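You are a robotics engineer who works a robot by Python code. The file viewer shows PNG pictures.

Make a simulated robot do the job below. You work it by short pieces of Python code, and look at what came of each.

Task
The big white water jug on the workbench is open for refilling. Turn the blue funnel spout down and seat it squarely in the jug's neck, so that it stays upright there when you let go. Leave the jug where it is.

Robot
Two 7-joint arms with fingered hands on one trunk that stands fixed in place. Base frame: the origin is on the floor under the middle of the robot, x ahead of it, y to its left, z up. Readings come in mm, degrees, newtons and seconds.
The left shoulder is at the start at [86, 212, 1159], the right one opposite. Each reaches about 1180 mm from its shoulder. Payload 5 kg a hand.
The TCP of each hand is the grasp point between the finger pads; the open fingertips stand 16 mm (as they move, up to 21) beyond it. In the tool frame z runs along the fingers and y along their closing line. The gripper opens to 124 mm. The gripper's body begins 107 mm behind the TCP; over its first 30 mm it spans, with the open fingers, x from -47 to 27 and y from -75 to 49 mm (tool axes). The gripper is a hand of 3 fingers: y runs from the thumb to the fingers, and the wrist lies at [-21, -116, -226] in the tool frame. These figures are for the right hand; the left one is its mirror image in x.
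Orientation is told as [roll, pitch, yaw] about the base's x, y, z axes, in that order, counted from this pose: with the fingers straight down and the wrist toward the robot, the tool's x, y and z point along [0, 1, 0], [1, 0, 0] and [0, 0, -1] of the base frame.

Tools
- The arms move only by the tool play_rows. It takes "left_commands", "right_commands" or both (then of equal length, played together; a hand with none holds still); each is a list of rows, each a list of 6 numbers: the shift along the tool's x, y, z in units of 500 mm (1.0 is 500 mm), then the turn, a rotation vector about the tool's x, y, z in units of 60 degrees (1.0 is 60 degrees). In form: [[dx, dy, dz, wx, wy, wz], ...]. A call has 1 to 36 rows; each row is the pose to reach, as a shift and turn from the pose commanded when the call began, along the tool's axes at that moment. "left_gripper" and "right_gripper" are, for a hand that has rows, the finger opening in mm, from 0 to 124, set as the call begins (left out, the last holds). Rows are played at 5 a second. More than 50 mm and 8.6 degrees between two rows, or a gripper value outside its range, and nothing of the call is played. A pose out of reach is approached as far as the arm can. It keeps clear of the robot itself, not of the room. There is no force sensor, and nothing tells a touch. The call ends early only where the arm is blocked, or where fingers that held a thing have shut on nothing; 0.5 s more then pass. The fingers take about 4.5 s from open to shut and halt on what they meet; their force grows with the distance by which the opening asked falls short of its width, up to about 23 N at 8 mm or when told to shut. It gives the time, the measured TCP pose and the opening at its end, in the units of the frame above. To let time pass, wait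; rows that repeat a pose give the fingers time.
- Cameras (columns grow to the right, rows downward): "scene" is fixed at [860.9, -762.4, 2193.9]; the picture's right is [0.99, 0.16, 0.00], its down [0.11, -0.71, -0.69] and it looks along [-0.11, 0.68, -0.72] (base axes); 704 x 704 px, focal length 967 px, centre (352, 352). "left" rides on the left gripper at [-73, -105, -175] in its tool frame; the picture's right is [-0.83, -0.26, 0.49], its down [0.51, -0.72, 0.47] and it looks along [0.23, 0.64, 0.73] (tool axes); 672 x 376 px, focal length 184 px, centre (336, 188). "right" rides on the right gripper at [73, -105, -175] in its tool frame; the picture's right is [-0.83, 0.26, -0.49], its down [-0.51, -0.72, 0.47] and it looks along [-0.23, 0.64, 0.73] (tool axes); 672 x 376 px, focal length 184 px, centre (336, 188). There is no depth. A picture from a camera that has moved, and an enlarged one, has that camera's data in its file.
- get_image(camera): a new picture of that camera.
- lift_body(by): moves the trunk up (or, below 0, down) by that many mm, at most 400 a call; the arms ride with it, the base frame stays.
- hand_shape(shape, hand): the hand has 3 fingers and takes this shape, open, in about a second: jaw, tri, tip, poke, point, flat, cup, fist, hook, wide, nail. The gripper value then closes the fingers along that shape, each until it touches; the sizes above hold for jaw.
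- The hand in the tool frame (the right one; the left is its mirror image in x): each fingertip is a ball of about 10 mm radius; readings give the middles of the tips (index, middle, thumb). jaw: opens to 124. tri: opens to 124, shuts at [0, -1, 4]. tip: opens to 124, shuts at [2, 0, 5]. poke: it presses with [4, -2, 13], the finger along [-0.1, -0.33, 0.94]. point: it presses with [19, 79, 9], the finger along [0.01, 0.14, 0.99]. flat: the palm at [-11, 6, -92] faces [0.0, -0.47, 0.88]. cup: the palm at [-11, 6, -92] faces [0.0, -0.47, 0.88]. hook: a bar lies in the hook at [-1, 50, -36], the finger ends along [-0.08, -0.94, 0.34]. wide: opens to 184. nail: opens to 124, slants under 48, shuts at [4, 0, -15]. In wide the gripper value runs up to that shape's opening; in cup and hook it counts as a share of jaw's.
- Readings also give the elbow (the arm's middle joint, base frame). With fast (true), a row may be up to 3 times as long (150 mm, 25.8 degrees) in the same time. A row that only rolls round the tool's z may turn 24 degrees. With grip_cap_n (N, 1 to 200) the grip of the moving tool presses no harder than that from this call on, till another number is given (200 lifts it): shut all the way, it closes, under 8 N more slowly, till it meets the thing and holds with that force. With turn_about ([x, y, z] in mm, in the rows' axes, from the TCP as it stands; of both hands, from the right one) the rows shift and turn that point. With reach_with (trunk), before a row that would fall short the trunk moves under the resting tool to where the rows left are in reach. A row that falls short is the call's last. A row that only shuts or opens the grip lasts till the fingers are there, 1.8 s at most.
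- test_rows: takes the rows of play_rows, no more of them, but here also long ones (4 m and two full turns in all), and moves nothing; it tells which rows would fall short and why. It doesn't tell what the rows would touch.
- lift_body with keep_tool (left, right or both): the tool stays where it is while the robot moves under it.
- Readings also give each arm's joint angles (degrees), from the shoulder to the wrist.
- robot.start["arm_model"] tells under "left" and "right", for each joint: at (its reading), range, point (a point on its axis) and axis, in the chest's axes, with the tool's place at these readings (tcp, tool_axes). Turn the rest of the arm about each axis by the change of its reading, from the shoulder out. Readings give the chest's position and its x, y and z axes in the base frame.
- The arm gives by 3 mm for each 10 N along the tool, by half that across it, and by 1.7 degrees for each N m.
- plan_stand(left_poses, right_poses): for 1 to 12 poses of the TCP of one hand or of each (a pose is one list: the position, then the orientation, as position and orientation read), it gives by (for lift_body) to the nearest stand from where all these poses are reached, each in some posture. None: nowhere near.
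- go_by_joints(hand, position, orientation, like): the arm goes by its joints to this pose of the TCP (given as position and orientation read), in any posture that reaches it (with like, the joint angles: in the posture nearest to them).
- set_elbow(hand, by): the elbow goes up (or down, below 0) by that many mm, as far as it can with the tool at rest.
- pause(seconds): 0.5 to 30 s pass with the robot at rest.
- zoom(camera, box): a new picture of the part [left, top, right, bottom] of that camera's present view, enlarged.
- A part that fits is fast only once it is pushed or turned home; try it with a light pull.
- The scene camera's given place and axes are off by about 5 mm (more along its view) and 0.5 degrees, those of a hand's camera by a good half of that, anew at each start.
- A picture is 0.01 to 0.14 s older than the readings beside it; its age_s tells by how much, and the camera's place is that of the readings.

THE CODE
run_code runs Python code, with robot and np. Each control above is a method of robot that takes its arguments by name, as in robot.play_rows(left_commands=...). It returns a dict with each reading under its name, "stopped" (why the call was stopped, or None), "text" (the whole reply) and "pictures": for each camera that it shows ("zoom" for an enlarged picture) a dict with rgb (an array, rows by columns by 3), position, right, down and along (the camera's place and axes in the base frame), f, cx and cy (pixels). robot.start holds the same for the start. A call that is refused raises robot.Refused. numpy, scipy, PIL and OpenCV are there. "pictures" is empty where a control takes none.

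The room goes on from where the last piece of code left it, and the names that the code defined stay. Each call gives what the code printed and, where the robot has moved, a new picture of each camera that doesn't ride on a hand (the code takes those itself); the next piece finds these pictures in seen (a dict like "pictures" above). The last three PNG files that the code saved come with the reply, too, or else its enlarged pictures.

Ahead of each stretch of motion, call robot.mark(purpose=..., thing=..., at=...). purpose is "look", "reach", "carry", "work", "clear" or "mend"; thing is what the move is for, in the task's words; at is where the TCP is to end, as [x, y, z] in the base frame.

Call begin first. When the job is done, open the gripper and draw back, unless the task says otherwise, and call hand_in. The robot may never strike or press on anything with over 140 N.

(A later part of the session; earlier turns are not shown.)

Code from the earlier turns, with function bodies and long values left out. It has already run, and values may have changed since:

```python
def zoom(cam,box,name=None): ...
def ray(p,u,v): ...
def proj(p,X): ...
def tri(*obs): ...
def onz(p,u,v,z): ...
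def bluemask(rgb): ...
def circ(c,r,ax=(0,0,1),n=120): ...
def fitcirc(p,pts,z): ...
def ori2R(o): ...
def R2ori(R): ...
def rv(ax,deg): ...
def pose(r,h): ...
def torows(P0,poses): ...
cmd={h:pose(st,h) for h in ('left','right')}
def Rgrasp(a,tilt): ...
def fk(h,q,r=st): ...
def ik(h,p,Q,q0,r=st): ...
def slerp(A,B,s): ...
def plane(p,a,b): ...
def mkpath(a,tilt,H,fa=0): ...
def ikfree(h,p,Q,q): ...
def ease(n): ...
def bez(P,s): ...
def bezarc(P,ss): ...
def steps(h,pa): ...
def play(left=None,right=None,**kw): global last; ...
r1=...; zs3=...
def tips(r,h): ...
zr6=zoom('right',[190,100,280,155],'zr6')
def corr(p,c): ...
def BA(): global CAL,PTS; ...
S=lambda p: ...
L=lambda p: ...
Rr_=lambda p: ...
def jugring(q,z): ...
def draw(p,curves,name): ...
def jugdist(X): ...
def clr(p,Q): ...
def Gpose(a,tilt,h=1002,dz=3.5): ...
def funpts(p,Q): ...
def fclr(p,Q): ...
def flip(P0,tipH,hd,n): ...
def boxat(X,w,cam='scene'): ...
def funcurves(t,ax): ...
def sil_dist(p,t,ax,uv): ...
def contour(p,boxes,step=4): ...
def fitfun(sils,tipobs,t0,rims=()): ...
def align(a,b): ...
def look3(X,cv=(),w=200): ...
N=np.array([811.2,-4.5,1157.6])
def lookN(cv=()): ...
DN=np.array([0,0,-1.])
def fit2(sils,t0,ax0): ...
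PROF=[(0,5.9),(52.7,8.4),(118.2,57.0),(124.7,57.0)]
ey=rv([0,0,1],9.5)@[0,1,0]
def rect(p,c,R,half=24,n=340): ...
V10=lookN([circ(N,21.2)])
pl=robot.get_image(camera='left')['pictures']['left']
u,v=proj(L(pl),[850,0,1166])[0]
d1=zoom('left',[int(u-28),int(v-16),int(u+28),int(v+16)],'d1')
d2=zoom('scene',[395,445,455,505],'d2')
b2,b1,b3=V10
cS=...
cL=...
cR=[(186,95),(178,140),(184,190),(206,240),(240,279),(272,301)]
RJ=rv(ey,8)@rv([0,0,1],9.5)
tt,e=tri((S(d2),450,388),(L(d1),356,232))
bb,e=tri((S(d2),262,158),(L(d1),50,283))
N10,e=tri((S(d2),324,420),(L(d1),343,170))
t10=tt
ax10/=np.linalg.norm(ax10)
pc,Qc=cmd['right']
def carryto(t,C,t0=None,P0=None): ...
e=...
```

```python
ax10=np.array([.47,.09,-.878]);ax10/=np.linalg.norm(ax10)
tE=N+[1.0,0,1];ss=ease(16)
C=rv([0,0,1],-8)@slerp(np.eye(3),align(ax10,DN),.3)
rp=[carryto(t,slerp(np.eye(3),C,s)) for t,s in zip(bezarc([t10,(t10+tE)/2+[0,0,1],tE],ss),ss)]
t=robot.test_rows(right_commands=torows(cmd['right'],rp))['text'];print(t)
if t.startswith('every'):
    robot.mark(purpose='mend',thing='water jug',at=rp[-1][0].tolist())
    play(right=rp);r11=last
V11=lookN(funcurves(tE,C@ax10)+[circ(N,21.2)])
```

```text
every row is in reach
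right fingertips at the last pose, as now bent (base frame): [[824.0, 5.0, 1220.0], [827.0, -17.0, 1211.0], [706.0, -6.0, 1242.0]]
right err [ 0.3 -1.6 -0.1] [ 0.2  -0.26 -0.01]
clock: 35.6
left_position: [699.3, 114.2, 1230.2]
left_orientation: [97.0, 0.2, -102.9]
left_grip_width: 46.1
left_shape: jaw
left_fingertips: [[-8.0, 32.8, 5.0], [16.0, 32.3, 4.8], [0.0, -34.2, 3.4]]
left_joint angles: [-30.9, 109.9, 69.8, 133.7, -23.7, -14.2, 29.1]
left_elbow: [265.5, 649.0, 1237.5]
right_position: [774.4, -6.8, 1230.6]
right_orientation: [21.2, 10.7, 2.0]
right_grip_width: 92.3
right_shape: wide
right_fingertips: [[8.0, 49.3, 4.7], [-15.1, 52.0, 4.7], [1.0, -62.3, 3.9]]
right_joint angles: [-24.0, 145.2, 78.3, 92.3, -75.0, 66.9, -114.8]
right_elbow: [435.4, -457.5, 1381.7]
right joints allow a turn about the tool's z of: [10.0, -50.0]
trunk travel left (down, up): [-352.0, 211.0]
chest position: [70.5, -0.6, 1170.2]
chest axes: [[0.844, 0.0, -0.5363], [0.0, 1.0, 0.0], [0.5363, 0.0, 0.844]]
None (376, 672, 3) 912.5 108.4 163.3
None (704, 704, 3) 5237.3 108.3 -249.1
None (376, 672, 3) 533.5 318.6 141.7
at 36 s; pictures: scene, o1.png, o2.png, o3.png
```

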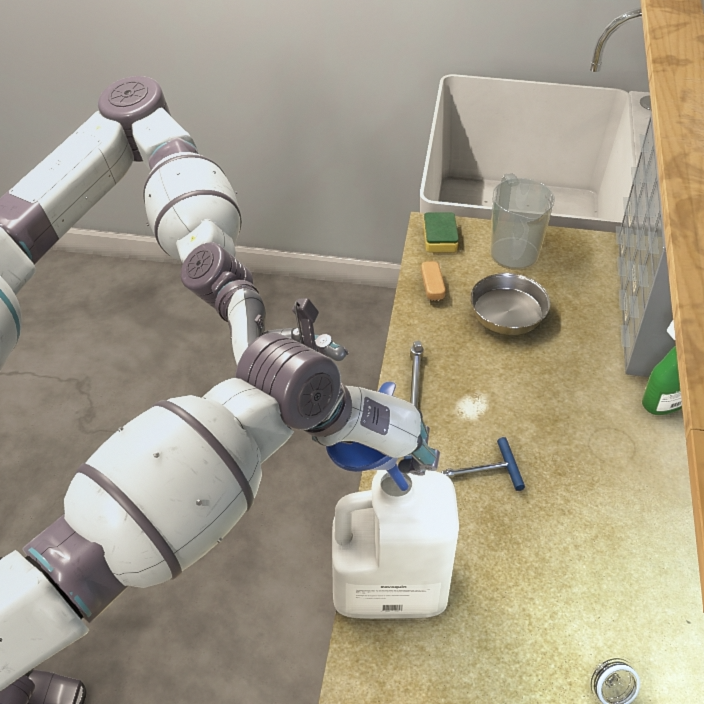

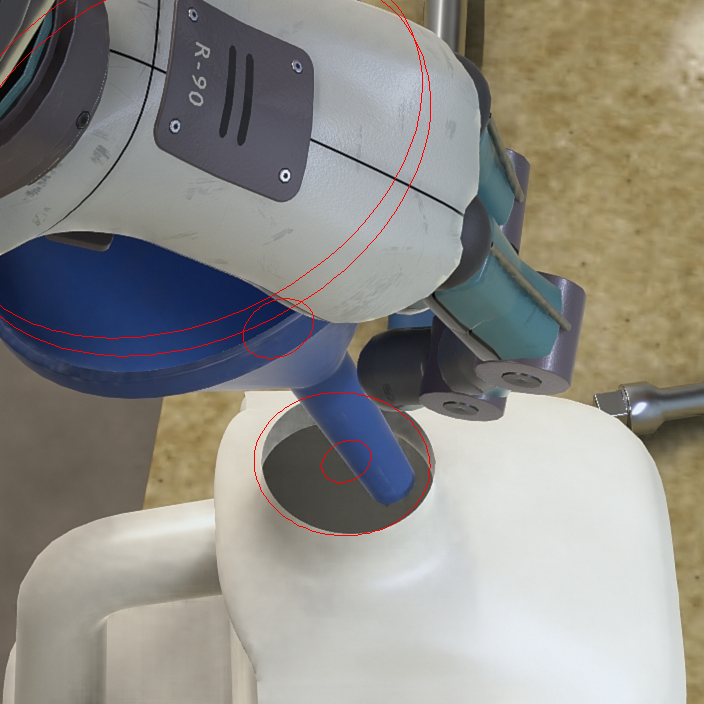

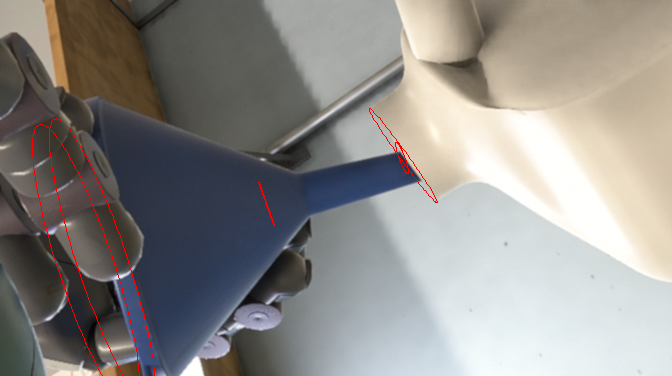

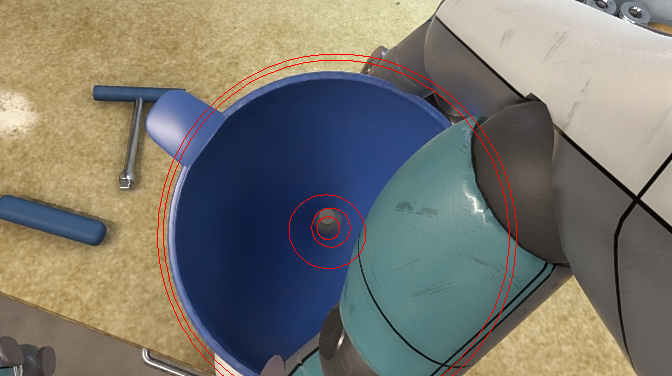

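```python
b2,b1,b3=V11
cS=[(2,343),(35,373),(80,392),(130,398),(185,393),(240,389),(296,394),(335,448),(370,495),(390,504),(415,482),(385,422),(355,368)]
cL=[(105,98),(160,118),(230,143),(290,169),(340,163),(390,153),(410,184),(360,198),(315,212),(270,264),(220,321),(182,367)]
cR=[(300,73),(340,72),(390,83),(430,107),(260,86),(230,106),(173,190),(168,240),(176,290),(198,335),(230,372)]
t11,ax11=fit2([(S(b2),cS),(L(b1),cL)],[823,-3,1146],[.4,0])
fit2([(S(b2),cS),(L(b1),cL),(Rr_(b3),cR)],[823,-3,1146],[.4,0])
N11,e=tri((S(b2),348.5,463),(L(b1),404,157));print('neck',N11,e,t11-N11)
for T in tips(last,'right'):
    d=T-t11;print(T.round(1),'s',round(-d@ax11,1),'radial',round(np.linalg.norm(d-(d@ax11)*ax11),1))
TR=tips(last,'right')
pl=robot.get_image(camera='left')['pictures']['left'];pr=robot.get_image(camera='right')['pictures']['right']
u,v=proj(pl,[780,-5,1240])[0];a1=zoom('left',[int(u-70),int(v-45),int(u+70),int(v+45)],'a1')
u,v=proj(pr,TR[2])[0];a2=zoom('right',[int(u-70),int(v-60),int(u+70),int(v+25)],'a2')
a3=zoom('scene',[300,370,460,530],'a3')
```

```text
tip [ 823.6   -4.  1149.6] axis [ 0.446  0.018 -0.895] tilt 26.5 rim [ 768.    -6.2 1261.2]
[-3.1 -1.9 -0.4  0.8  0.1 -0.4 -2.2 -1.3 -0.7 -0.9  0.2  0.9  1.3 -0.3
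  0.6  1.9  1.4  1.   1.  -1.1 -1.4 -1.1  0.6 -0.5 -0.6]
tip [ 823.6   -4.  1149.7] axis [ 0.426  0.023 -0.904] tilt 25.3 rim [ 770.4   -6.8 1262.4]
[-1.5 -0.8  0.   0.6 -0.  -0.5 -1.5 -1.  -0.7 -0.9  0.2  0.5  0.7  1.6
  2.2  3.1  2.2  1.5  1.3 -1.2 -1.8 -1.7 -0.1 -1.5 -1.9  1.4  0.4 -0.1
 -1.1  1.6  1.2  1.  -0.1 -0.3 -0.5 -0. ]
neck [ 812.57184281   -4.50353694 1157.90892343] [0.2, 0.2] [11.02557955  0.52433246 -8.33777456]
[ 822.2    4.  1220. ] s 63.5 radial 31.5
[ 824.1  -17.5 1211.3] s 55.2 radial 30.6
[ 712.5   -6.6 1238.9] s 129.6 radial 59.5
a1 (376, 672, 3) 770.5 281.7 142.0
a2 (376, 672, 3) 815.9 415.6 -150.4
a3 (704, 704, 3) 4255.3 228.8 -79.2
at 36 s; pictures: a1.png, a2.png, a3.png
```

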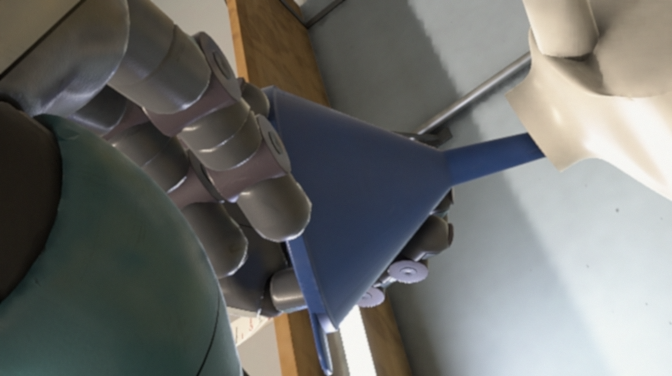

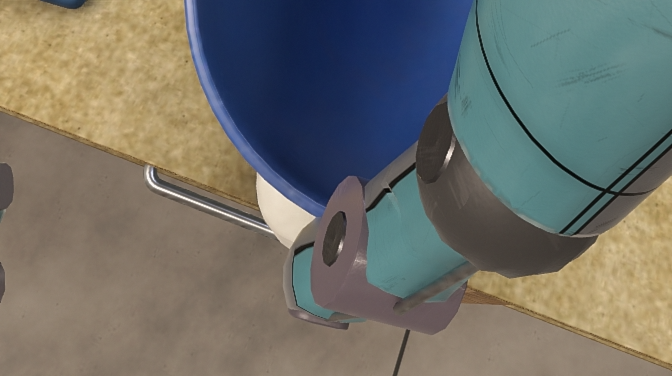

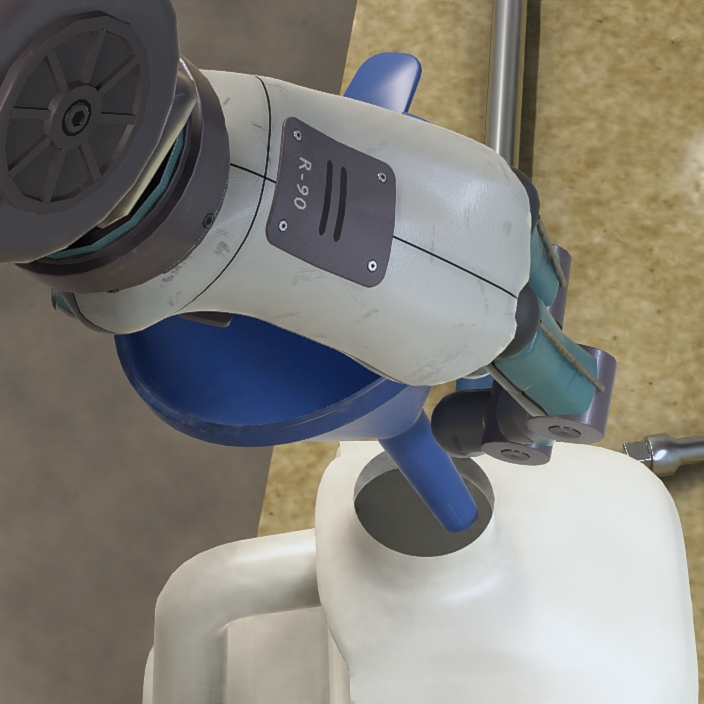

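```python
ax11=np.array([.435,.02,-.9]);ax11/=np.linalg.norm(ax11)
q1=np.array(last['right_joint angles'])
for yaw in (-30,-40,-50,-60,-70):
  for res in (0,3,5,7,9):
    d=np.array([.62,.78,0]);axT=DN*np.cos(np.radians(res))+d*np.sin(np.radians(res))
    C=align(DN,axT)@rv([0,0,1],yaw)@align(ax11,DN);tT=N11+[0,0,-8]
    pa=[carryto(t11*(1-s)+tT*s,slerp(np.eye(3),C,s),t11) for s in np.linspace(0,1,9)[1:]]
    q=q1;es=[]
    for P in pa: q,e=ik('right',*P,q,last);es.append(round(e))
    print(yaw,res,es,q.round(),fk('right',q,last)[2][5].round(),robot.test_rows(right_commands=torows(cmd['right'],pa))['text'].split('\n')[0].replace('right hand would fall short','').replace('(1 is at the shoulder)','')[:80])
```

```text
-30 0 [0, 0, 6, 12, 18, 23, 28, 32] [-33. 147.  90.  83. -71.  85. -86.] [ 756. -130. 1463.] : row 3, 4, 5, 6, 7, 8 (row 3: joint 2 at its end ; short by 5.0 mm and 5.0 degr
-30 3 [0, 0, 1, 5, 9, 13, 16, 19] [-33. 147.  90.  82. -70.  84. -87.] [ 757. -131. 1463.] : row 4, 5, 6, 7, 8 (row 4: joint 2 at its end ; short by 5.0 mm and 6.0 degrees
-30 5 [0, 0, 0, 1, 3, 6, 8, 10] [-33. 147.  90.  82. -70.  83. -87.] [ 758. -131. 1463.] : row 5, 6, 7, 8 (row 5: joint 2 at its end ; short by 5.0 mm and 6.0 degrees; a
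-30 7 [0, 0, 0, 0, 0, 0, 0, 1] [-33. 147.  90.  82. -70.  82. -88.] [ 759. -132. 1463.] : row 7, 8 (row 7: joint 2 at its end ; short by 2.0 mm and 3.0 degrees; another
-30 9 [0, 0, 0, 0, 0, 0, 0, 0] [-25. 146.  77.  84. -62.  73. -90.] [ 753. -140. 1458.] every row is in reach
-40 0 [0, 0, 4, 10, 15, 20, 24, 28] [-33. 147.  90.  84. -73.  86. -75.] [ 745. -120. 1464.] : row 3, 4, 5, 6, 7, 8 (row 3: joint 2 at its end ; short by 5.0 mm and 5.0 degr
-40 3 [0, 0, 0, 3, 7, 10, 12, 14] [-33. 147.  90.  84. -73.  84. -75.] [ 745. -121. 1464.] : row 4, 5, 6, 7, 8 (row 4: joint 2 at its end ; short by 4.0 mm and 6.0 degrees
-40 5 [0, 0, 0, 0, 1, 3, 4, 5] [-33. 147.  90.  84. -73.  83. -75.] [ 746. -121. 1464.] : row 5, 6, 7, 8 (row 5: joint 2 at its end ; short by 3.0 mm and 5.0 degrees; a
-40 7 [0, 0, 0, 0, 0, 0, 0, 0] [-25. 147.  79.  85. -66.  76. -78.] [ 743. -125. 1462.] every row is in reach
-40 9 [0, 0, 0, 0, 0, 0, 0, 0] [-23. 146.  75.  87. -64.  72. -78.] [ 736. -133. 1457.] every row is in reach
-50 0 [0, 0, 3, 9, 14, 18, 23, 26] [-32. 147.  90.  86. -75.  86. -64.] [ 732. -110. 1465.] : row 3, 4, 5, 6, 7, 8 (row 3: joint 2 at its end ; short by 4.0 mm and 6.0 degr
-50 3 [0, 0, 0, 2, 5, 8, 11, 13] [-32. 147.  90.  86. -75.  85. -64.] [ 732. -110. 1465.] : row 4, 5, 6, 7, 8 (row 4: joint 2 at its end ; short by 4.0 mm and 5.0 degrees
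-50 5 [0, 0, 0, 0, 0, 1, 3, 4] [-32. 147.  90.  86. -76.  84. -64.] [ 732. -110. 1465.] : row 6, 7, 8 (row 6: joint 2 at its end ; short by 4.0 mm and 7.0 degrees; anot
-50 7 [0, 0, 0, 0, 0, 0, 0, 0] [-23. 147.  77.  87. -67.  75. -66.] [ 728. -116. 1462.] every row is in reach
-50 9 [0, 0, 0, 0, 0, 0, 0, 0] [-21. 146.  73.  89. -66.  71. -66.] [ 721. -124. 1457.] every row is in reach
-60 0 [0, 0, 2, 8, 14, 19, 23, 27] [-32. 147.  90.  88. -78.  87. -52.] [ 720. -100. 1465.] : row 3, 4, 5, 6, 7, 8 (row 3: joint 2 at its end ; short by 4.0 mm and 5.0 degr
-60 3 [0, 0, 0, 1, 5, 8, 11, 14] [-32. 147.  90.  88. -78.  86. -52.] [ 719. -100. 1465.] : row 4, 5, 6, 7, 8 (row 4: joint 2 at its end ; short by 3.0 mm and 5.0 degrees
-60 5 [0, 0, 0, 0, 0, 1, 3, 5] [-32. 147.  90.  88. -78.  85. -52.] [ 719. -100. 1465.] : row 6, 7, 8 (row 6: joint 2 at its end ; short by 4.0 mm and 8.0 degrees; anot
-60 7 [0, 0, 0, 0, 0, 0, 0, 0] [-24. 147.  78.  89. -71.  76. -53.] [ 715. -104. 1462.] every row is in reach
-60 9 [0, 0, 0, 0, 0, 0, 0, 0] [-19. 147.  71.  91. -67.  70. -54.] [ 708. -112. 1457.] every row is in reach
-70 0 [0, 0, 2, 8, 14, 20, 26, 31] [-31. 147.  90.  90. -79.  88. -41.] [ 707.  -91. 1463.] : row 3, 4, 5, 6, 7, 8 (row 3: joint 2 at its end ; short by 4.0 mm and 4.0 degr
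-70 3 [0, 0, 0, 1, 6, 10, 14, 17] [-31. 147.  90.  90. -80.  87. -40.] [ 706.  -90. 1464.] : row 4, 5, 6, 7, 8 (row 4: joint 2 at its end ; short by 3.0 mm and 5.0 degrees
-70 5 [0, 0, 0, 0, 0, 3, 6, 8] [-31. 147.  90.  90. -80.  86. -40.] [ 705.  -90. 1463.] : row 6, 7, 8 (row 6: joint 2 at its end ; short by 5.0 mm and 10.0 degrees; ano
-70 7 [0, 0, 0, 0, 0, 0, 0, 0] [-28. 147.  85.  91. -77.  82. -40.] [ 704.  -90. 1463.] every row is in reach
-70 9 [0, 0, 0, 0, 0, 0, 0, 0] [-19. 147.  73.  92. -70.  72. -41.] [ 698.  -99. 1458.] every row is in reach
at 36 s; pictures: scene
```

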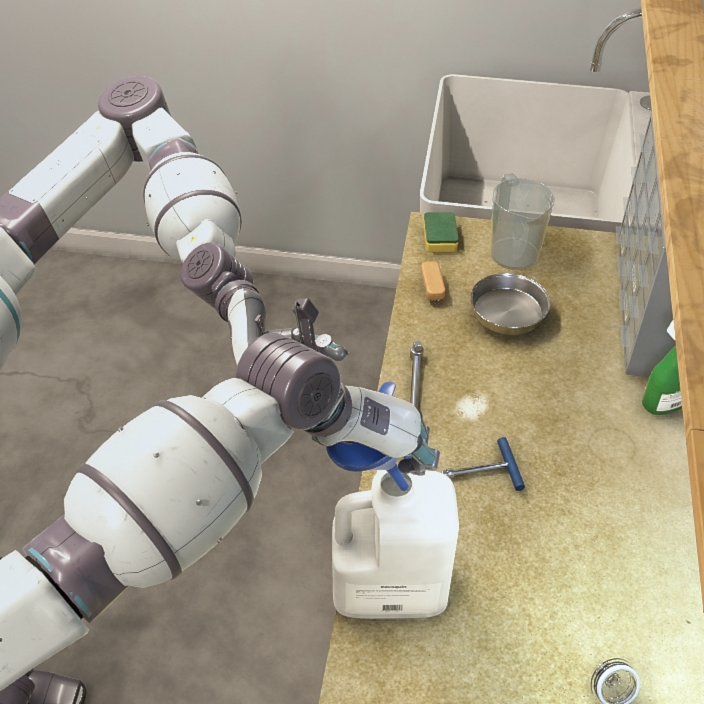

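```python
yaw,res=-30,9
d=np.array([.62,.78,0]);axT=DN*np.cos(np.radians(res))+d*np.sin(np.radians(res));axT/=np.linalg.norm(axT)
C=align(DN,axT)@rv([0,0,1],yaw)@align(ax11,DN);tT=N11+[0,0,-10]
rp=[carryto(t11*(1-s)+tT*s,slerp(np.eye(3),C,s),t11) for s in ease(14)]
t=robot.test_rows(right_commands=torows(cmd['right'],rp))['text'];print(t)
if t.startswith('every'):
    robot.mark(purpose='mend',thing='blue funnel',at=rp[-1][0].tolist())
    play(right=rp);r12=last
V12=lookN(funcurves(tT,axT)+[circ(N11,21.2)])
```

```text
every row is in reach
right fingertips at the last pose, as now bent (base frame): [[838.0, -19.0, 1213.0], [825.0, -35.0, 1202.0], [748.0, 10.0, 1274.0]]
right err [-3.6  0.8 -0.6] [-2.27 -3.53  4.27]
clock: 38.1
left_position: [699.4, 114.1, 1230.2]
left_orientation: [97.0, 0.2, -102.9]
left_grip_width: 46.1
left_shape: jaw
left_fingertips: [[-8.0, 32.8, 5.0], [16.0, 32.3, 4.8], [0.0, -34.2, 3.4]]
left_joint angles: [-30.9, 109.9, 69.8, 133.7, -23.8, -14.2, 29.1]
left_elbow: [265.5, 649.0, 1237.5]
right_position: [792.1, -10.0, 1240.6]
right_orientation: [30.3, 30.6, -18.2]
right_grip_width: 97.2
right_shape: wide
right_fingertips: [[8.1, 57.6, 4.7], [-16.2, 56.9, 5.0], [0.0, -57.5, 3.9]]
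right_joint angles: [-24.8, 146.5, 77.0, 84.8, -63.9, 72.2, -94.5]
right_elbow: [440.2, -448.0, 1378.8]
right joints allow a turn about the tool's z of: [0.0, -70.0]
trunk travel left (down, up): [-353.0, 211.0]
chest position: [69.5, -0.0, 1170.6]
chest axes: [[0.8441, 0.0001, -0.5361], [0.0, 1.0, 0.0001], [0.5361, -0.0001, 0.8441]]
stopped in row 11 (right hand): the held thing left the tool; the commanded pose is now the measured one
None (376, 672, 3) 912.5 108.4 163.3
None (704, 704, 3) 5237.3 108.3 -249.1
None (376, 672, 3) 533.5 341.8 121.5
at 38 s; pictures: scene, o1.png, o2.png, o3.png
```

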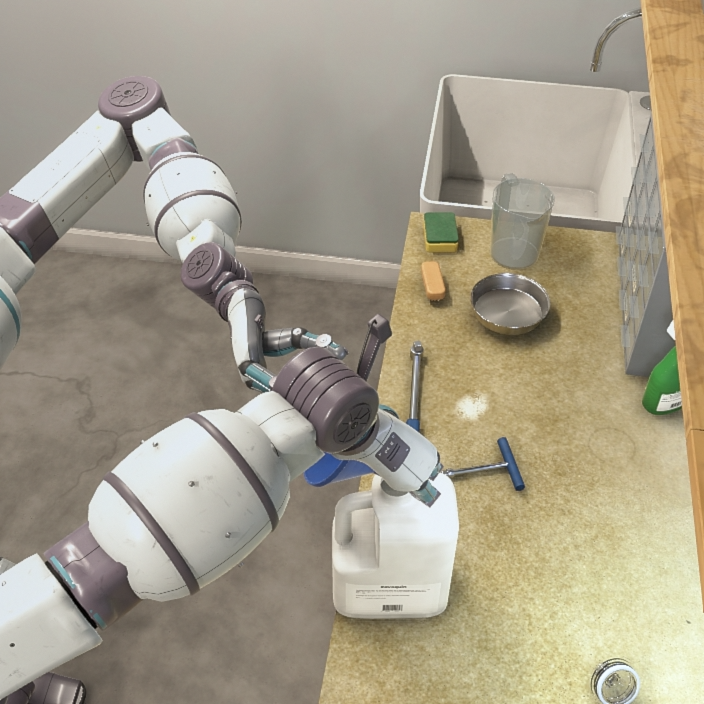

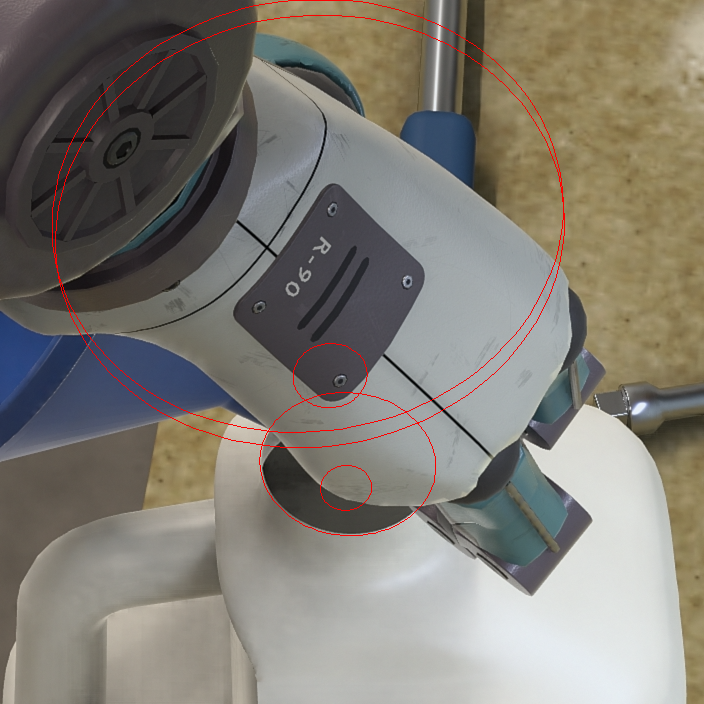

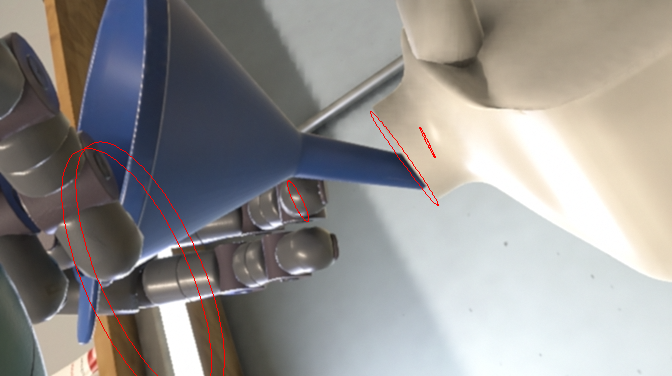

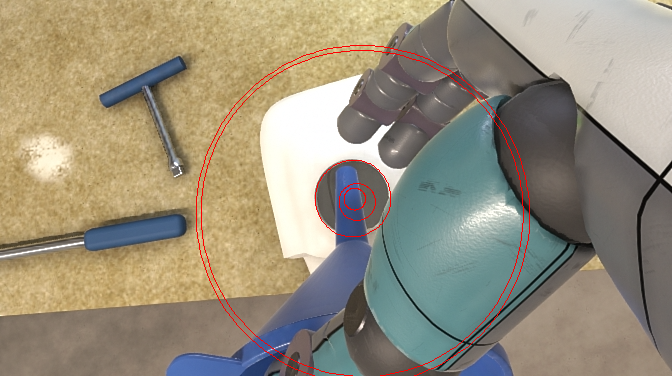

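```python
pl=robot.get_image(camera='left')['pictures']['left'];pr=robot.get_image(camera='right')['pictures']['right']
u,v=proj(pl,[765,-5,1205])[0];a1=zoom('left',[int(u-80),int(v-52),int(u+80),int(v+52)],'a1')
u,v=proj(pr,[765,-5,1205])[0];print(u,v);a2=zoom('right',[int(u-100),int(v-60),int(u+100),min(376,int(v+60))],'a2')
a3=zoom('scene',[290,390,430,530],'a3')
```

```text
a1 (376, 672, 3) 666.8 249.2 202.5
338.67103371058676 247.43547173977345
a2 (376, 672, 3) 577.9 329.7 3.1
a3 (704, 704, 3) 4863.2 311.8 -191.1
at 38 s; pictures: a1.png, a2.png, a3.png
```

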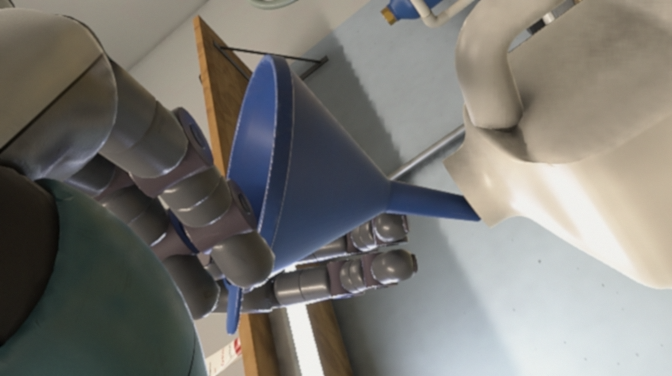

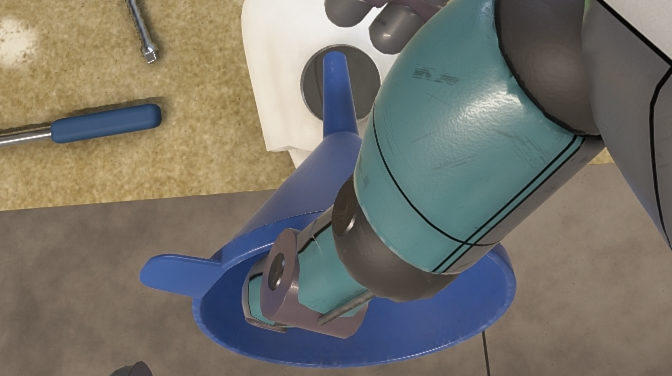

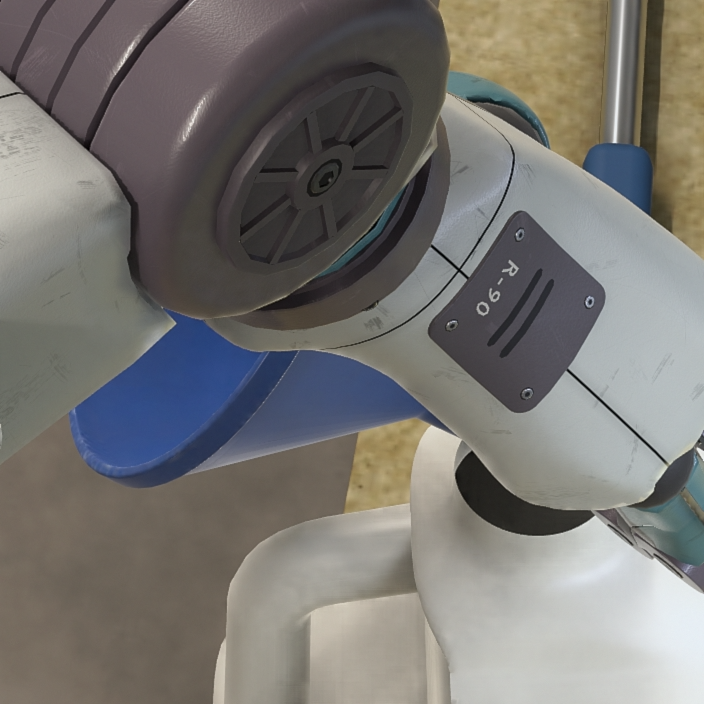

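```python
cS=[(70,415),(75,447),(100,476),(140,488),(180,478),(250,459),(330,440),(410,419)]
cL=[(272,54),(250,82),(234,140),(228,175),(300,76),(340,123),(380,171),(400,182),(455,194),(470,220),(400,213),(370,222),(330,243),(285,267)]
cR=[(323,70),(324,125),(346,65),(356,125),(334,51),(300,160),(250,219),(192,310),(215,345),(270,364),(340,367),(420,357),(480,334),(515,290),(505,252)]
t12,ax12=fit2([(S(a3),cS),(L(a1),cL),(Rr_(a2),cR)],[826,-4,1155],[1.2,0])
fit2([(S(a3),cS),(L(a1),cL)],[826,-4,1155],[1.2,0])
fit2([(L(a1),cL),(Rr_(a2),cR)],[826,-4,1155],[1.2,0])
print(t12-N11)
cv=funcurves(t12,ax12)+[circ(N11,21.2)]
draw(S(a3),cv,'o1');draw(L(a1),cv,'o2');draw(Rr_(a2),cv,'o3')
for T in tips(last,'right'):
    d=T-t12;print(T.round(1),'s',round(-d@ax12,1),'radial',round(np.linalg.norm(d-(d@ax12)*ax12),1))
```

```text
tip [ 825.5   -2.2 1155.9] axis [ 0.801  0.057 -0.596] tilt 53.4 rim [ 725.7   -9.3 1230.2]
[-0.9 -0.5  0.  -0.1 -0.3 -0.6 -0.2 -0.3  1.4  0.6  0.4  0.2 -0.  -0.2
 -0.7  0.7  0.7 -1.5 -1.5 -0.8 -2.1 -3.3  0.5 -0.2 -0.5 -0.4  1.3  2.5
  0.8  0.6  0.3 -0.  -0.9 -0.6 -0.5  0.3  1.5]
tip [ 824.    -1.8 1155.5] axis [ 0.797  0.063 -0.6  ] tilt 53.1 rim [ 724.5   -9.7 1230.3]
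[-2.2 -1.6 -0.6 -0.1 -0.1 -0.3  0.1 -0.3  0.6 -0.2 -0.1 -0.2  0.1 -0.2
 -0.8  0.1 -0.1 -0.8 -0.8  0.2 -1.  -2.2]
tip [ 825.3   -2.2 1155.6] axis [ 0.8    0.061 -0.597] tilt 53.4 rim [ 725.6   -9.8 1230.1]
[ 1.   0.7  0.5  0.3 -0.3 -0.4 -0.9  0.5  0.4 -1.3 -1.2 -0.5 -1.7 -2.9
  0.5 -0.  -0.6 -0.6  1.4  2.7  1.2  1.2  0.3 -0.1 -1.  -0.7 -0.6 -0.1
  1.1]
[12.92305143  2.29317334 -2.04350991]
[ 842.1  -16.6 1211.3] s 20.6 radial 56.0
[ 829.   -34.2 1200.9] s 25.9 radial 48.9
[ 744.1    7.9 1267. ] s 130.9 radial 44.1
at 38 s; pictures: o1.png, o2.png, o3.png
```

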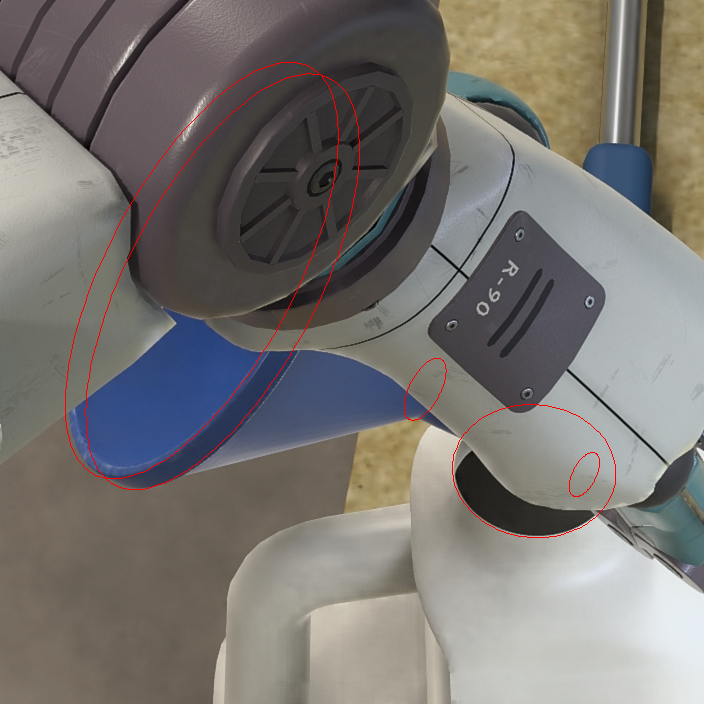

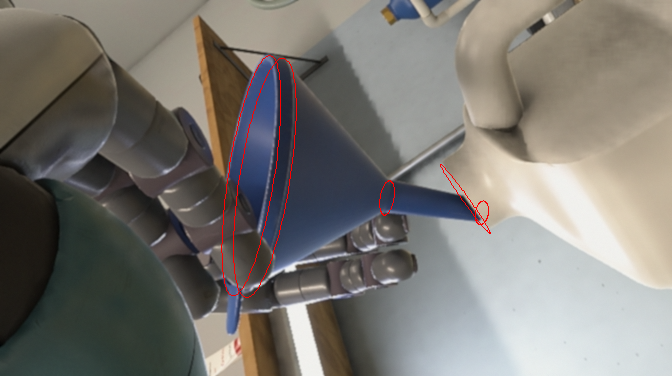

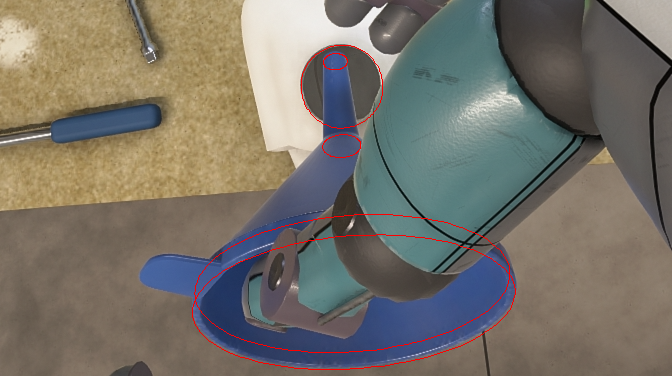

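```python
from scipy.optimize import minimize
t12=np.array([825.2,-2.2,1155.8]);ax12=np.array([.8,.059,-.597]);ax12/=np.linalg.norm(ax12);rim12=t12-124.7*ax12
p,Q=pose(r1,'left')
for n,(u1,u2) in {'dip':((468,139),(357,119)),'pip':((459,55),(303,78))}.items():
    X,e=tri((S(zs3),*u1),(Rr_(zr6),*u2));print(n,(Q.T@(X-p)).round(1),e)
tab12,e=tri((L(a1),231,334),(Rr_(a2),140,272));print('tab end',tab12,e,np.linalg.norm(tab12-rim12))
def handpts(op):
    y=op/2+10;dz=-max(0,op-115)*.2
    ch=[([(0,-y,3+dz),(0,-51.4-(y-40)*.62,-22+dz),(2,-55-(y-40)*.2,-65),(0,-45,-115)],[10,12,16,19]),
        ([(8.5,y,4.5+dz),(11,46+(y-40)*.62,-14+dz),(14,48+(y-40)*.35,-42),(18,25,-88)],[10,11.5,12.5,13]),
        ([(-16,y,5+dz),(-17,53+(y-40)*.8,-11+dz),(-20,62+(y-40)*.4,-42),(-24,28,-88)],[10,11.5,12.5,13]),
        ([(10,20,-98),(5,-60,-150),(-21,-100,-205)],[17,25,35]),([(-22,20,-98),(-25,-60,-150)],[17,25])]
    P=[];R=[]
    for pts,rs in ch:
        pts=np.array(pts,float)
        for i in range(len(pts)-1):
            for s in np.linspace(0,1,5): P.append(pts[i]*(1-s)+pts[i+1]*s);R.append(rs[i]*(1-s)+rs[i+1]*s)
    return np.array(P),np.array(R)
def fundist(X,t,ax):
    d=X-t;s=-d@ax;r=np.linalg.norm(d+np.outer(s,ax),axis=1);Z=np.stack([s,r],1);D=[]
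    for a,b in zip(PROF,PROF[1:]):
        a=np.array(a);b=np.array(b);u=np.clip((Z-a)@(b-a)/((b-a)@(b-a)),0,1);D.append(np.linalg.norm(Z-a-np.outer(u,b-a),axis=1))
    return np.min(D,0)
def hclr(P,op,t=t12,ax=ax12):
    H_,R_=handpts(op);X=P[0]+H_@P[1].T
    tb=rim12+(tab12-rim12)*.87
    return min((fundist(X,t,ax)-R_).min(),(np.linalg.norm(X-tb,axis=1)-13-R_).min())
print('now',hclr(cmd['right'],97),hclr(cmd['right'],120),hclr(cmd['right'],145))
C12=align(DN,ax12);RG=C12@ori2R([22,0,10]);PG=rim12+4*ax12+RG[:,1]*3.5+[0,1.5,0]
print(PG,R2ori(RG),hclr((PG,RG),145))
n=20;ss=ease(n);p0_,Q0_=cmd['right']
def mk(x): return [(bez([p0_,x[:3],x[3:6],PG],s),slerp(Q0_,RG,bez([[0],[x[6]/100],[x[7]/100],[1]],s)[0])) for s in ss]
def cost(x):
    pa=mk(x);c=0
    for i,P in enumerate(pa):
        for op in (min(145,97+5.5*(i+2)),min(145,97+3.5*i)):
            c+=max(0,min(14,2+1.5*i)-hclr(P,op))**2
    return c+.2*sum(np.linalg.norm(a[0]-b[0]) for a,b in zip(pa,pa[1:]))+.01*((x[6]-33)**2+(x[7]-70)**2)
s=minimize(cost,np.r_[p0_-40*ax12,PG-50*ax12,25,85],method='L-BFGS-B',options=dict(maxiter=40,eps=.05))
rp=mk(s.x);print(s.x.round(),steps('right',rp))
print([round(hclr(P,min(145,97+4.5*(i+1))),1) for i,P in enumerate(rp)])
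print([ (P[0]+P[1]@[0,-82,-3]).round().tolist() for P in rp[::2]])
up=[carryto(t12*(1-u)+(N11+[0,0,-3])*u,slerp(np.eye(3),C12.T,u),t12,(PG,RG)) for u in np.linspace(0,1,9)[1:]]
print(robot.test_rows(right_commands=torows(cmd['right'],rp+up))['text'])
q=np.array(last['right_joint angles'])
for i,P in enumerate(rp+up):
    q,e=ik('right',*P,q,last)
    if i%3==1: print(q.round(),round(e),fk('right',q,last)[2][5].round(),(P[0]+P[1]@[73,-105,-175]).round())
```

```text
dip [-18.6  47.3 -13. ] [0.4, 0.4]
pip [-22.3  52.5 -44.2] [0.8, 0.8]
tab end [ 751.62194209   50.72398836 1270.39879396] [2.0, 2.0] 77.01681661177669
now 2.7711505922270128 11.125990273730906 21.335642020198684
[ 730.68210705   -7.31712948 1230.65533721] [ 14.290828   -52.95240789  13.8440152 ] 10.604317101803595
[ 811.   -3. 1248.  676.  -35. 1252.   34.   71.] (np.float64(11.316512751204955), np.float64(6.7959365737312))
[np.float64(4.3), np.float64(6.0), np.float64(8.6), np.float64(12.8), np.float64(18.0), np.float64(25.2), np.float64(35.5), np.float64(45.4), np.float64(40.7), np.float64(33.7), np.float64(26.2), np.float64(20.0), np.float64(16.1), np.float64(14.8), np.float64(14.5), np.float64(14.8), np.float64(15.0), np.float64(13.8), np.float64(11.4), np.float64(10.6)]
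[[726.0, 10.0, 1284.0], [723.0, 10.0, 1279.0], [715.0, 9.0, 1270.0], [699.0, 4.0, 1256.0], [678.0, -4.0, 1239.0], [659.0, -13.0, 1220.0], [651.0, -20.0, 1202.0], [655.0, -23.0, 1186.0], [667.0, -22.0, 1174.0], [679.0, -21.0, 1168.0]]
every row is in reach
right fingertips at the last pose, as now bent (base frame): [[871.0, 16.0, 1274.0], [875.0, -4.0, 1265.0], [759.0, -11.0, 1272.0]]
[-24. 146.  77.  86. -66.  71. -95.] 0 [ 739. -132. 1458.] [ 782.  -33. 1456.]
[-22. 144.  76.  93. -75.  65. -94.] 0 [ 702. -125. 1452.] [ 739.  -24. 1454.]
[-19. 140.  74. 106. -92.  57. -89.] 0 [ 631. -123. 1429.] [ 660.  -20. 1433.]
[ -18.  134.   73.  120. -117.   53.  -81.] 0 [ 555. -129. 1384.] [ 573.  -23. 1388.]
[ -21.  130.   74.  129. -142.   53.  -75.] 0 [ 512. -137. 1329.] [ 520.  -30. 1329.]
[ -27.  129.   74.  131. -161.   53.  -73.] 0 [ 509. -139. 1285.] [ 512.  -32. 1280.]
[ -50.  128.   97.  131. -164.   55.  -89.] 0 [ 516. -139. 1267.] [ 517.  -32. 1260.]
[ -40.  132.   97.  119. -129.   56. -102.] 0 [ 568. -136. 1369.] [ 567.  -28. 1359.]
[ -37.  140.   98.  101. -101.   63. -117.] 0 [ 652. -130. 1445.] [ 647.  -23. 1434.]
at 38 s; pictures: scene
```

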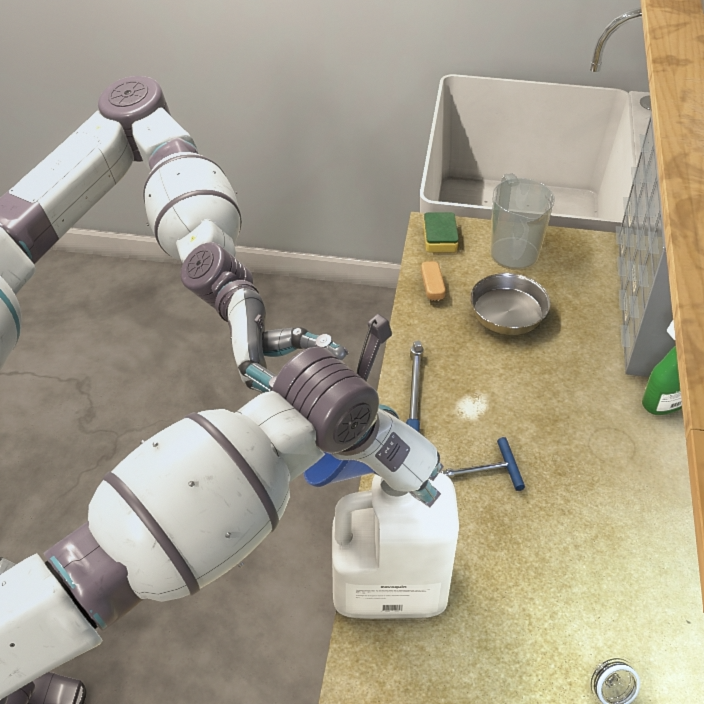

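```python
pc,Qc=cmd['right'];dv=np.array([-.88,-.12,-.47])*8
robot.mark(purpose='mend',thing='blue funnel',at=PG.tolist())
play(right=[(pc+dv*s,Qc) for s in ease(4)]);r13=last
pl=robot.get_image(camera='left')['pictures']['left'];pr=robot.get_image(camera='right')['pictures']['right']
u,v=proj(pl,[765,-5,1205])[0];e1=zoom('left',[int(u-80),int(v-52),int(u+80),int(v+52)])
u,v=proj(pr,[765,-5,1205])[0];e2=zoom('right',[int(u-100),int(v-60),int(u+100),min(376,int(v+60))])
e3=zoom('scene',[290,390,430,530])
cv=funcurves(t12,ax12)+[circ(N11,21.2)]
draw(S(e3),cv,'o1');draw(L(e1),cv,'o2');draw(Rr_(e2),cv,'o3')
```

```text
right err [ 0.7 -0.1 -0.2] [-0.03 -0.09 -0.  ]
clock: 39.1
left_position: [699.4, 114.3, 1230.2]
left_orientation: [97.0, 0.2, -102.9]
left_grip_width: 46.1
left_shape: jaw
left_fingertips: [[-8.0, 32.8, 5.0], [16.0, 32.3, 4.8], [0.0, -34.2, 3.4]]
left_joint angles: [-31.0, 109.9, 69.9, 133.7, -23.8, -14.2, 29.1]
left_elbow: [265.5, 649.0, 1237.5]
right_position: [785.8, -11.1, 1236.6]
right_orientation: [30.3, 30.5, -18.2]
right_grip_width: 96.4
right_shape: wide
right_fingertips: [[8.1, 57.6, 4.7], [-16.2, 56.9, 5.0], [0.4, -59.0, 3.8]]
right_joint angles: [-24.6, 145.7, 76.7, 86.4, -64.1, 71.7, -93.8]
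right_elbow: [438.7, -452.2, 1381.8]
right joints allow a turn about the tool's z of: [0.0, -70.0]
trunk travel left (down, up): [-353.0, 211.0]
chest position: [69.4, 0.1, 1170.6]
chest axes: [[0.8441, 0.0, -0.5361], [-0.0001, 1.0, 0.0], [0.5361, 0.0, 0.8441]]
None (376, 672, 3) 666.8 249.2 202.5
None (376, 672, 3) 577.9 332.9 15.7
None (704, 704, 3) 4863.2 311.8 -191.1
at 39 s; pictures: scene, o1.png, o2.png, o3.png
```

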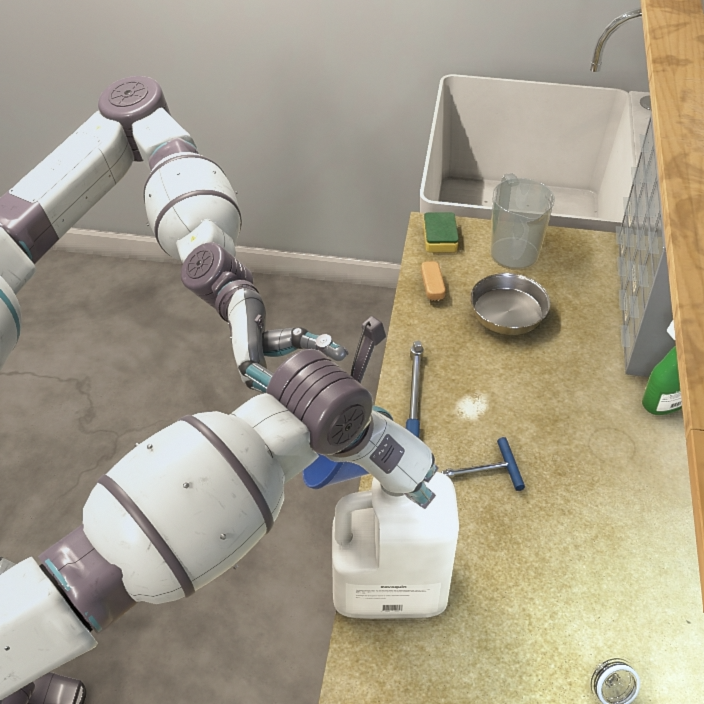

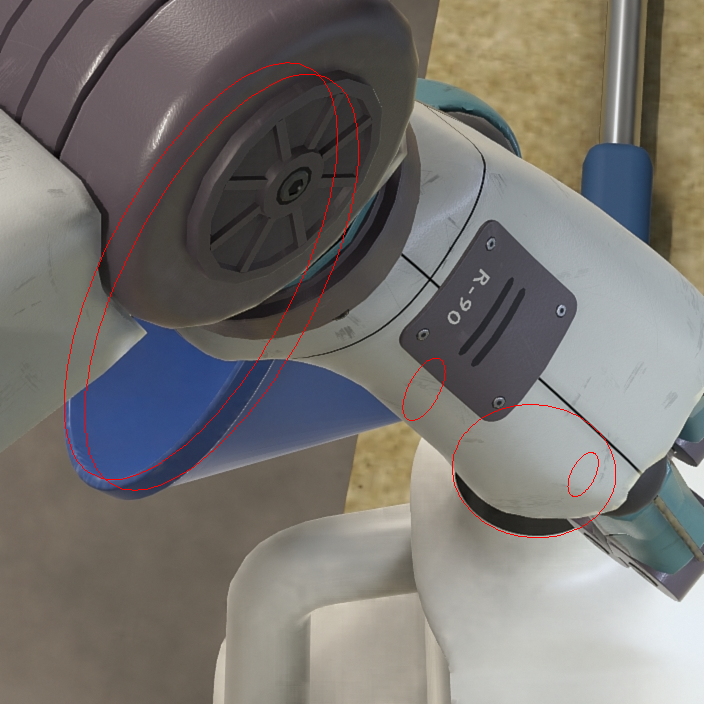

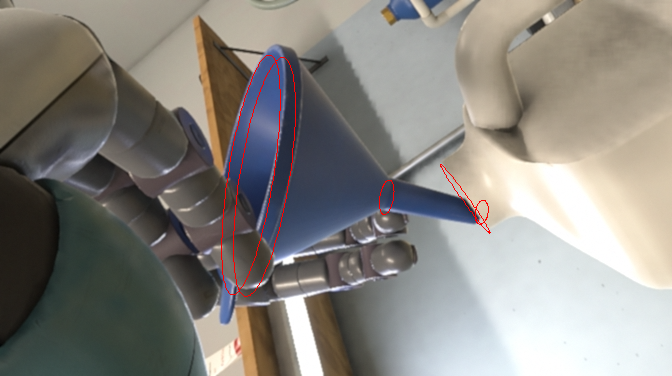

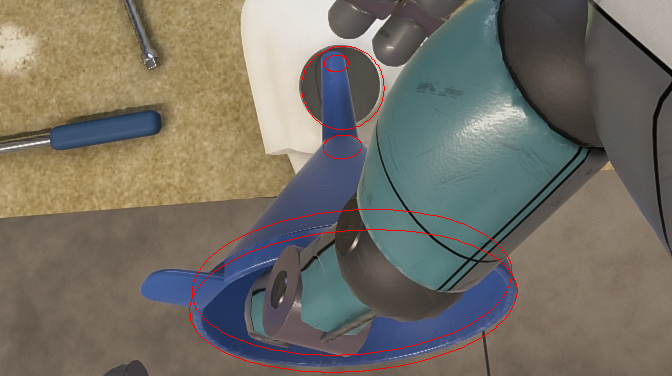

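```python
def wallpose(tip,phi,tau,lam,s=97):
    er=rv([0,0,1],phi)@[1,0,0];Z=np.array([0,0,1.]);ta=np.radians(tau)
    ax=np.sin(ta)*er-np.cos(ta)*Z;e=np.cos(ta)*er+np.sin(ta)*Z
    W=tip-s*ax+(7.2+.742*(s-52.7))*e
    y=.803*e+.596*ax;z=.803*ax-.596*e;y/=np.linalg.norm(y);z/=np.linalg.norm(z)
    R=np.stack([np.cross(y,z),y,z],1)@rv([0,1,0],lam)
    return W-R@[-2,0,4.5],R
phi=-10
tP=N11+11.3*(rv([0,0,1],phi)@[1,0,0])+[0,0,-8]
PP=wallpose(tP,phi,30,33)
th=np.array([0,-58,3.9]);pc,Qc=cmd['right']
T0=pc+Qc@th;T1=PP[0]+PP[1]@th+[0,0,-4]
print(T0,T1,np.linalg.norm(T1-t12),R2ori(PP[1]),PP[0])
rp=[]
for s in ease(10):
    Q=slerp(Qc,PP[1],s);rp.append((T0*(1-s)+T1*s-Q@th,Q))
print([(P[0]+P[1]@[-16,57,5]).round().tolist() for P in rp[::3]])
for ph in (-25,-35,-45,-55):
    up=[wallpose(N11+[0,0,-8],phi*(1-u)+ph*u,30*(1-u),33) for u in np.linspace(0,1,7)[1:]]+[wallpose(N11+[0,0,z],ph,0,33) for z in (0,-50)]
    print(ph,robot.test_rows(right_commands=torows(cmd['right'],rp+up))['text'].split('\n')[0][:130])
t=robot.test_rows(right_commands=torows(cmd['right'],rp))['text']
def look4(cv=(),X=(775,-5,1210)):
    pl=robot.get_image(camera='left')['pictures']['left'];pr=robot.get_image(camera='right')['pictures']['right']
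    u,v=proj(pl,X)[0];e1=zoom('left',[int(u-80),int(v-52),int(u+80),int(v+52)])
    u,v=proj(pr,X)[0];v=min(v,316);e2=zoom('right',[int(u-100),int(v-60),int(u+100),min(376,int(v+60))])
    e3=zoom('scene',boxat(np.array(X),150))
    draw(S(e3),cv,'o1');draw(L(e1),cv,'o2');draw(Rr_(e2),cv,'o3')
    return e3,e1,e2
if t.startswith('every'):
    robot.mark(purpose='mend',thing='blue funnel',at=PP[0].tolist())
    play(right=rp[:6]);r14=last;rest=rp[6:]
    V14=look4([circ(N11,21.2)])
```

```text
[ 736.62076304    7.03729038 1263.46607485] [ 753.78406679    7.23372635 1258.1803502 ] 125.18373223597558 [ 33.           6.58342114 -10.        ] [ 810.52672993   -4.9283959  1258.77991456]
[[824.0, -35.0, 1198.0], [839.0, -32.0, 1210.0], [856.0, -28.0, 1226.0], [863.0, -25.0, 1235.0]]
-25 right hand would fall short: row 14, 15, 16, 17, 18 (row 14: joint 2 at its end (1 is at the shoulder); short by 4.0 mm and 2.0 de
-35 right hand would fall short: row 17 (row 17: joint 2 at its end (1 is at the shoulder); short by 8.0 mm and 0.0 degrees; another p
-45 every row is in reach
-55 every row is in reach
right err [ 0.2 -0.2  1.5] [-0.22 -0.13  0.19]
clock: 40.9
left_position: [699.1, 114.4, 1230.3]
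left_orientation: [97.0, 0.2, -102.9]
left_grip_width: 46.1
left_shape: jaw
left_fingertips: [[-8.0, 32.8, 5.0], [16.0, 32.3, 4.8], [0.0, -34.2, 3.4]]
left_joint angles: [-30.9, 109.9, 69.8, 133.7, -23.8, -14.2, 29.1]
left_elbow: [265.5, 649.0, 1237.5]
right_position: [803.0, -7.5, 1249.6]
right_orientation: [32.3, 14.9, -12.5]
right_grip_width: 96.4
right_shape: wide
right_fingertips: [[8.1, 57.6, 4.7], [-16.1, 57.0, 5.1], [0.4, -59.0, 3.8]]
right_joint angles: [-23.0, 144.2, 76.3, 91.7, -75.6, 62.6, -96.0]
right_elbow: [428.0, -461.8, 1385.7]
right joints allow a turn about the tool's z of: [10.0, -60.0]
trunk travel left (down, up): [-353.0, 211.0]
chest position: [69.2, 0.3, 1170.5]
chest axes: [[0.8442, -0.0001, -0.536], [0.0, 1.0, -0.0001], [0.536, 0.0001, 0.8442]]
None (376, 672, 3) 666.8 245.6 184.4
None (376, 672, 3) 577.9 329.7 -28.2
None (704, 704, 3) 4539.0 276.9 -131.4
at 41 s; pictures: scene, o1.png, o2.png, o3.png
```

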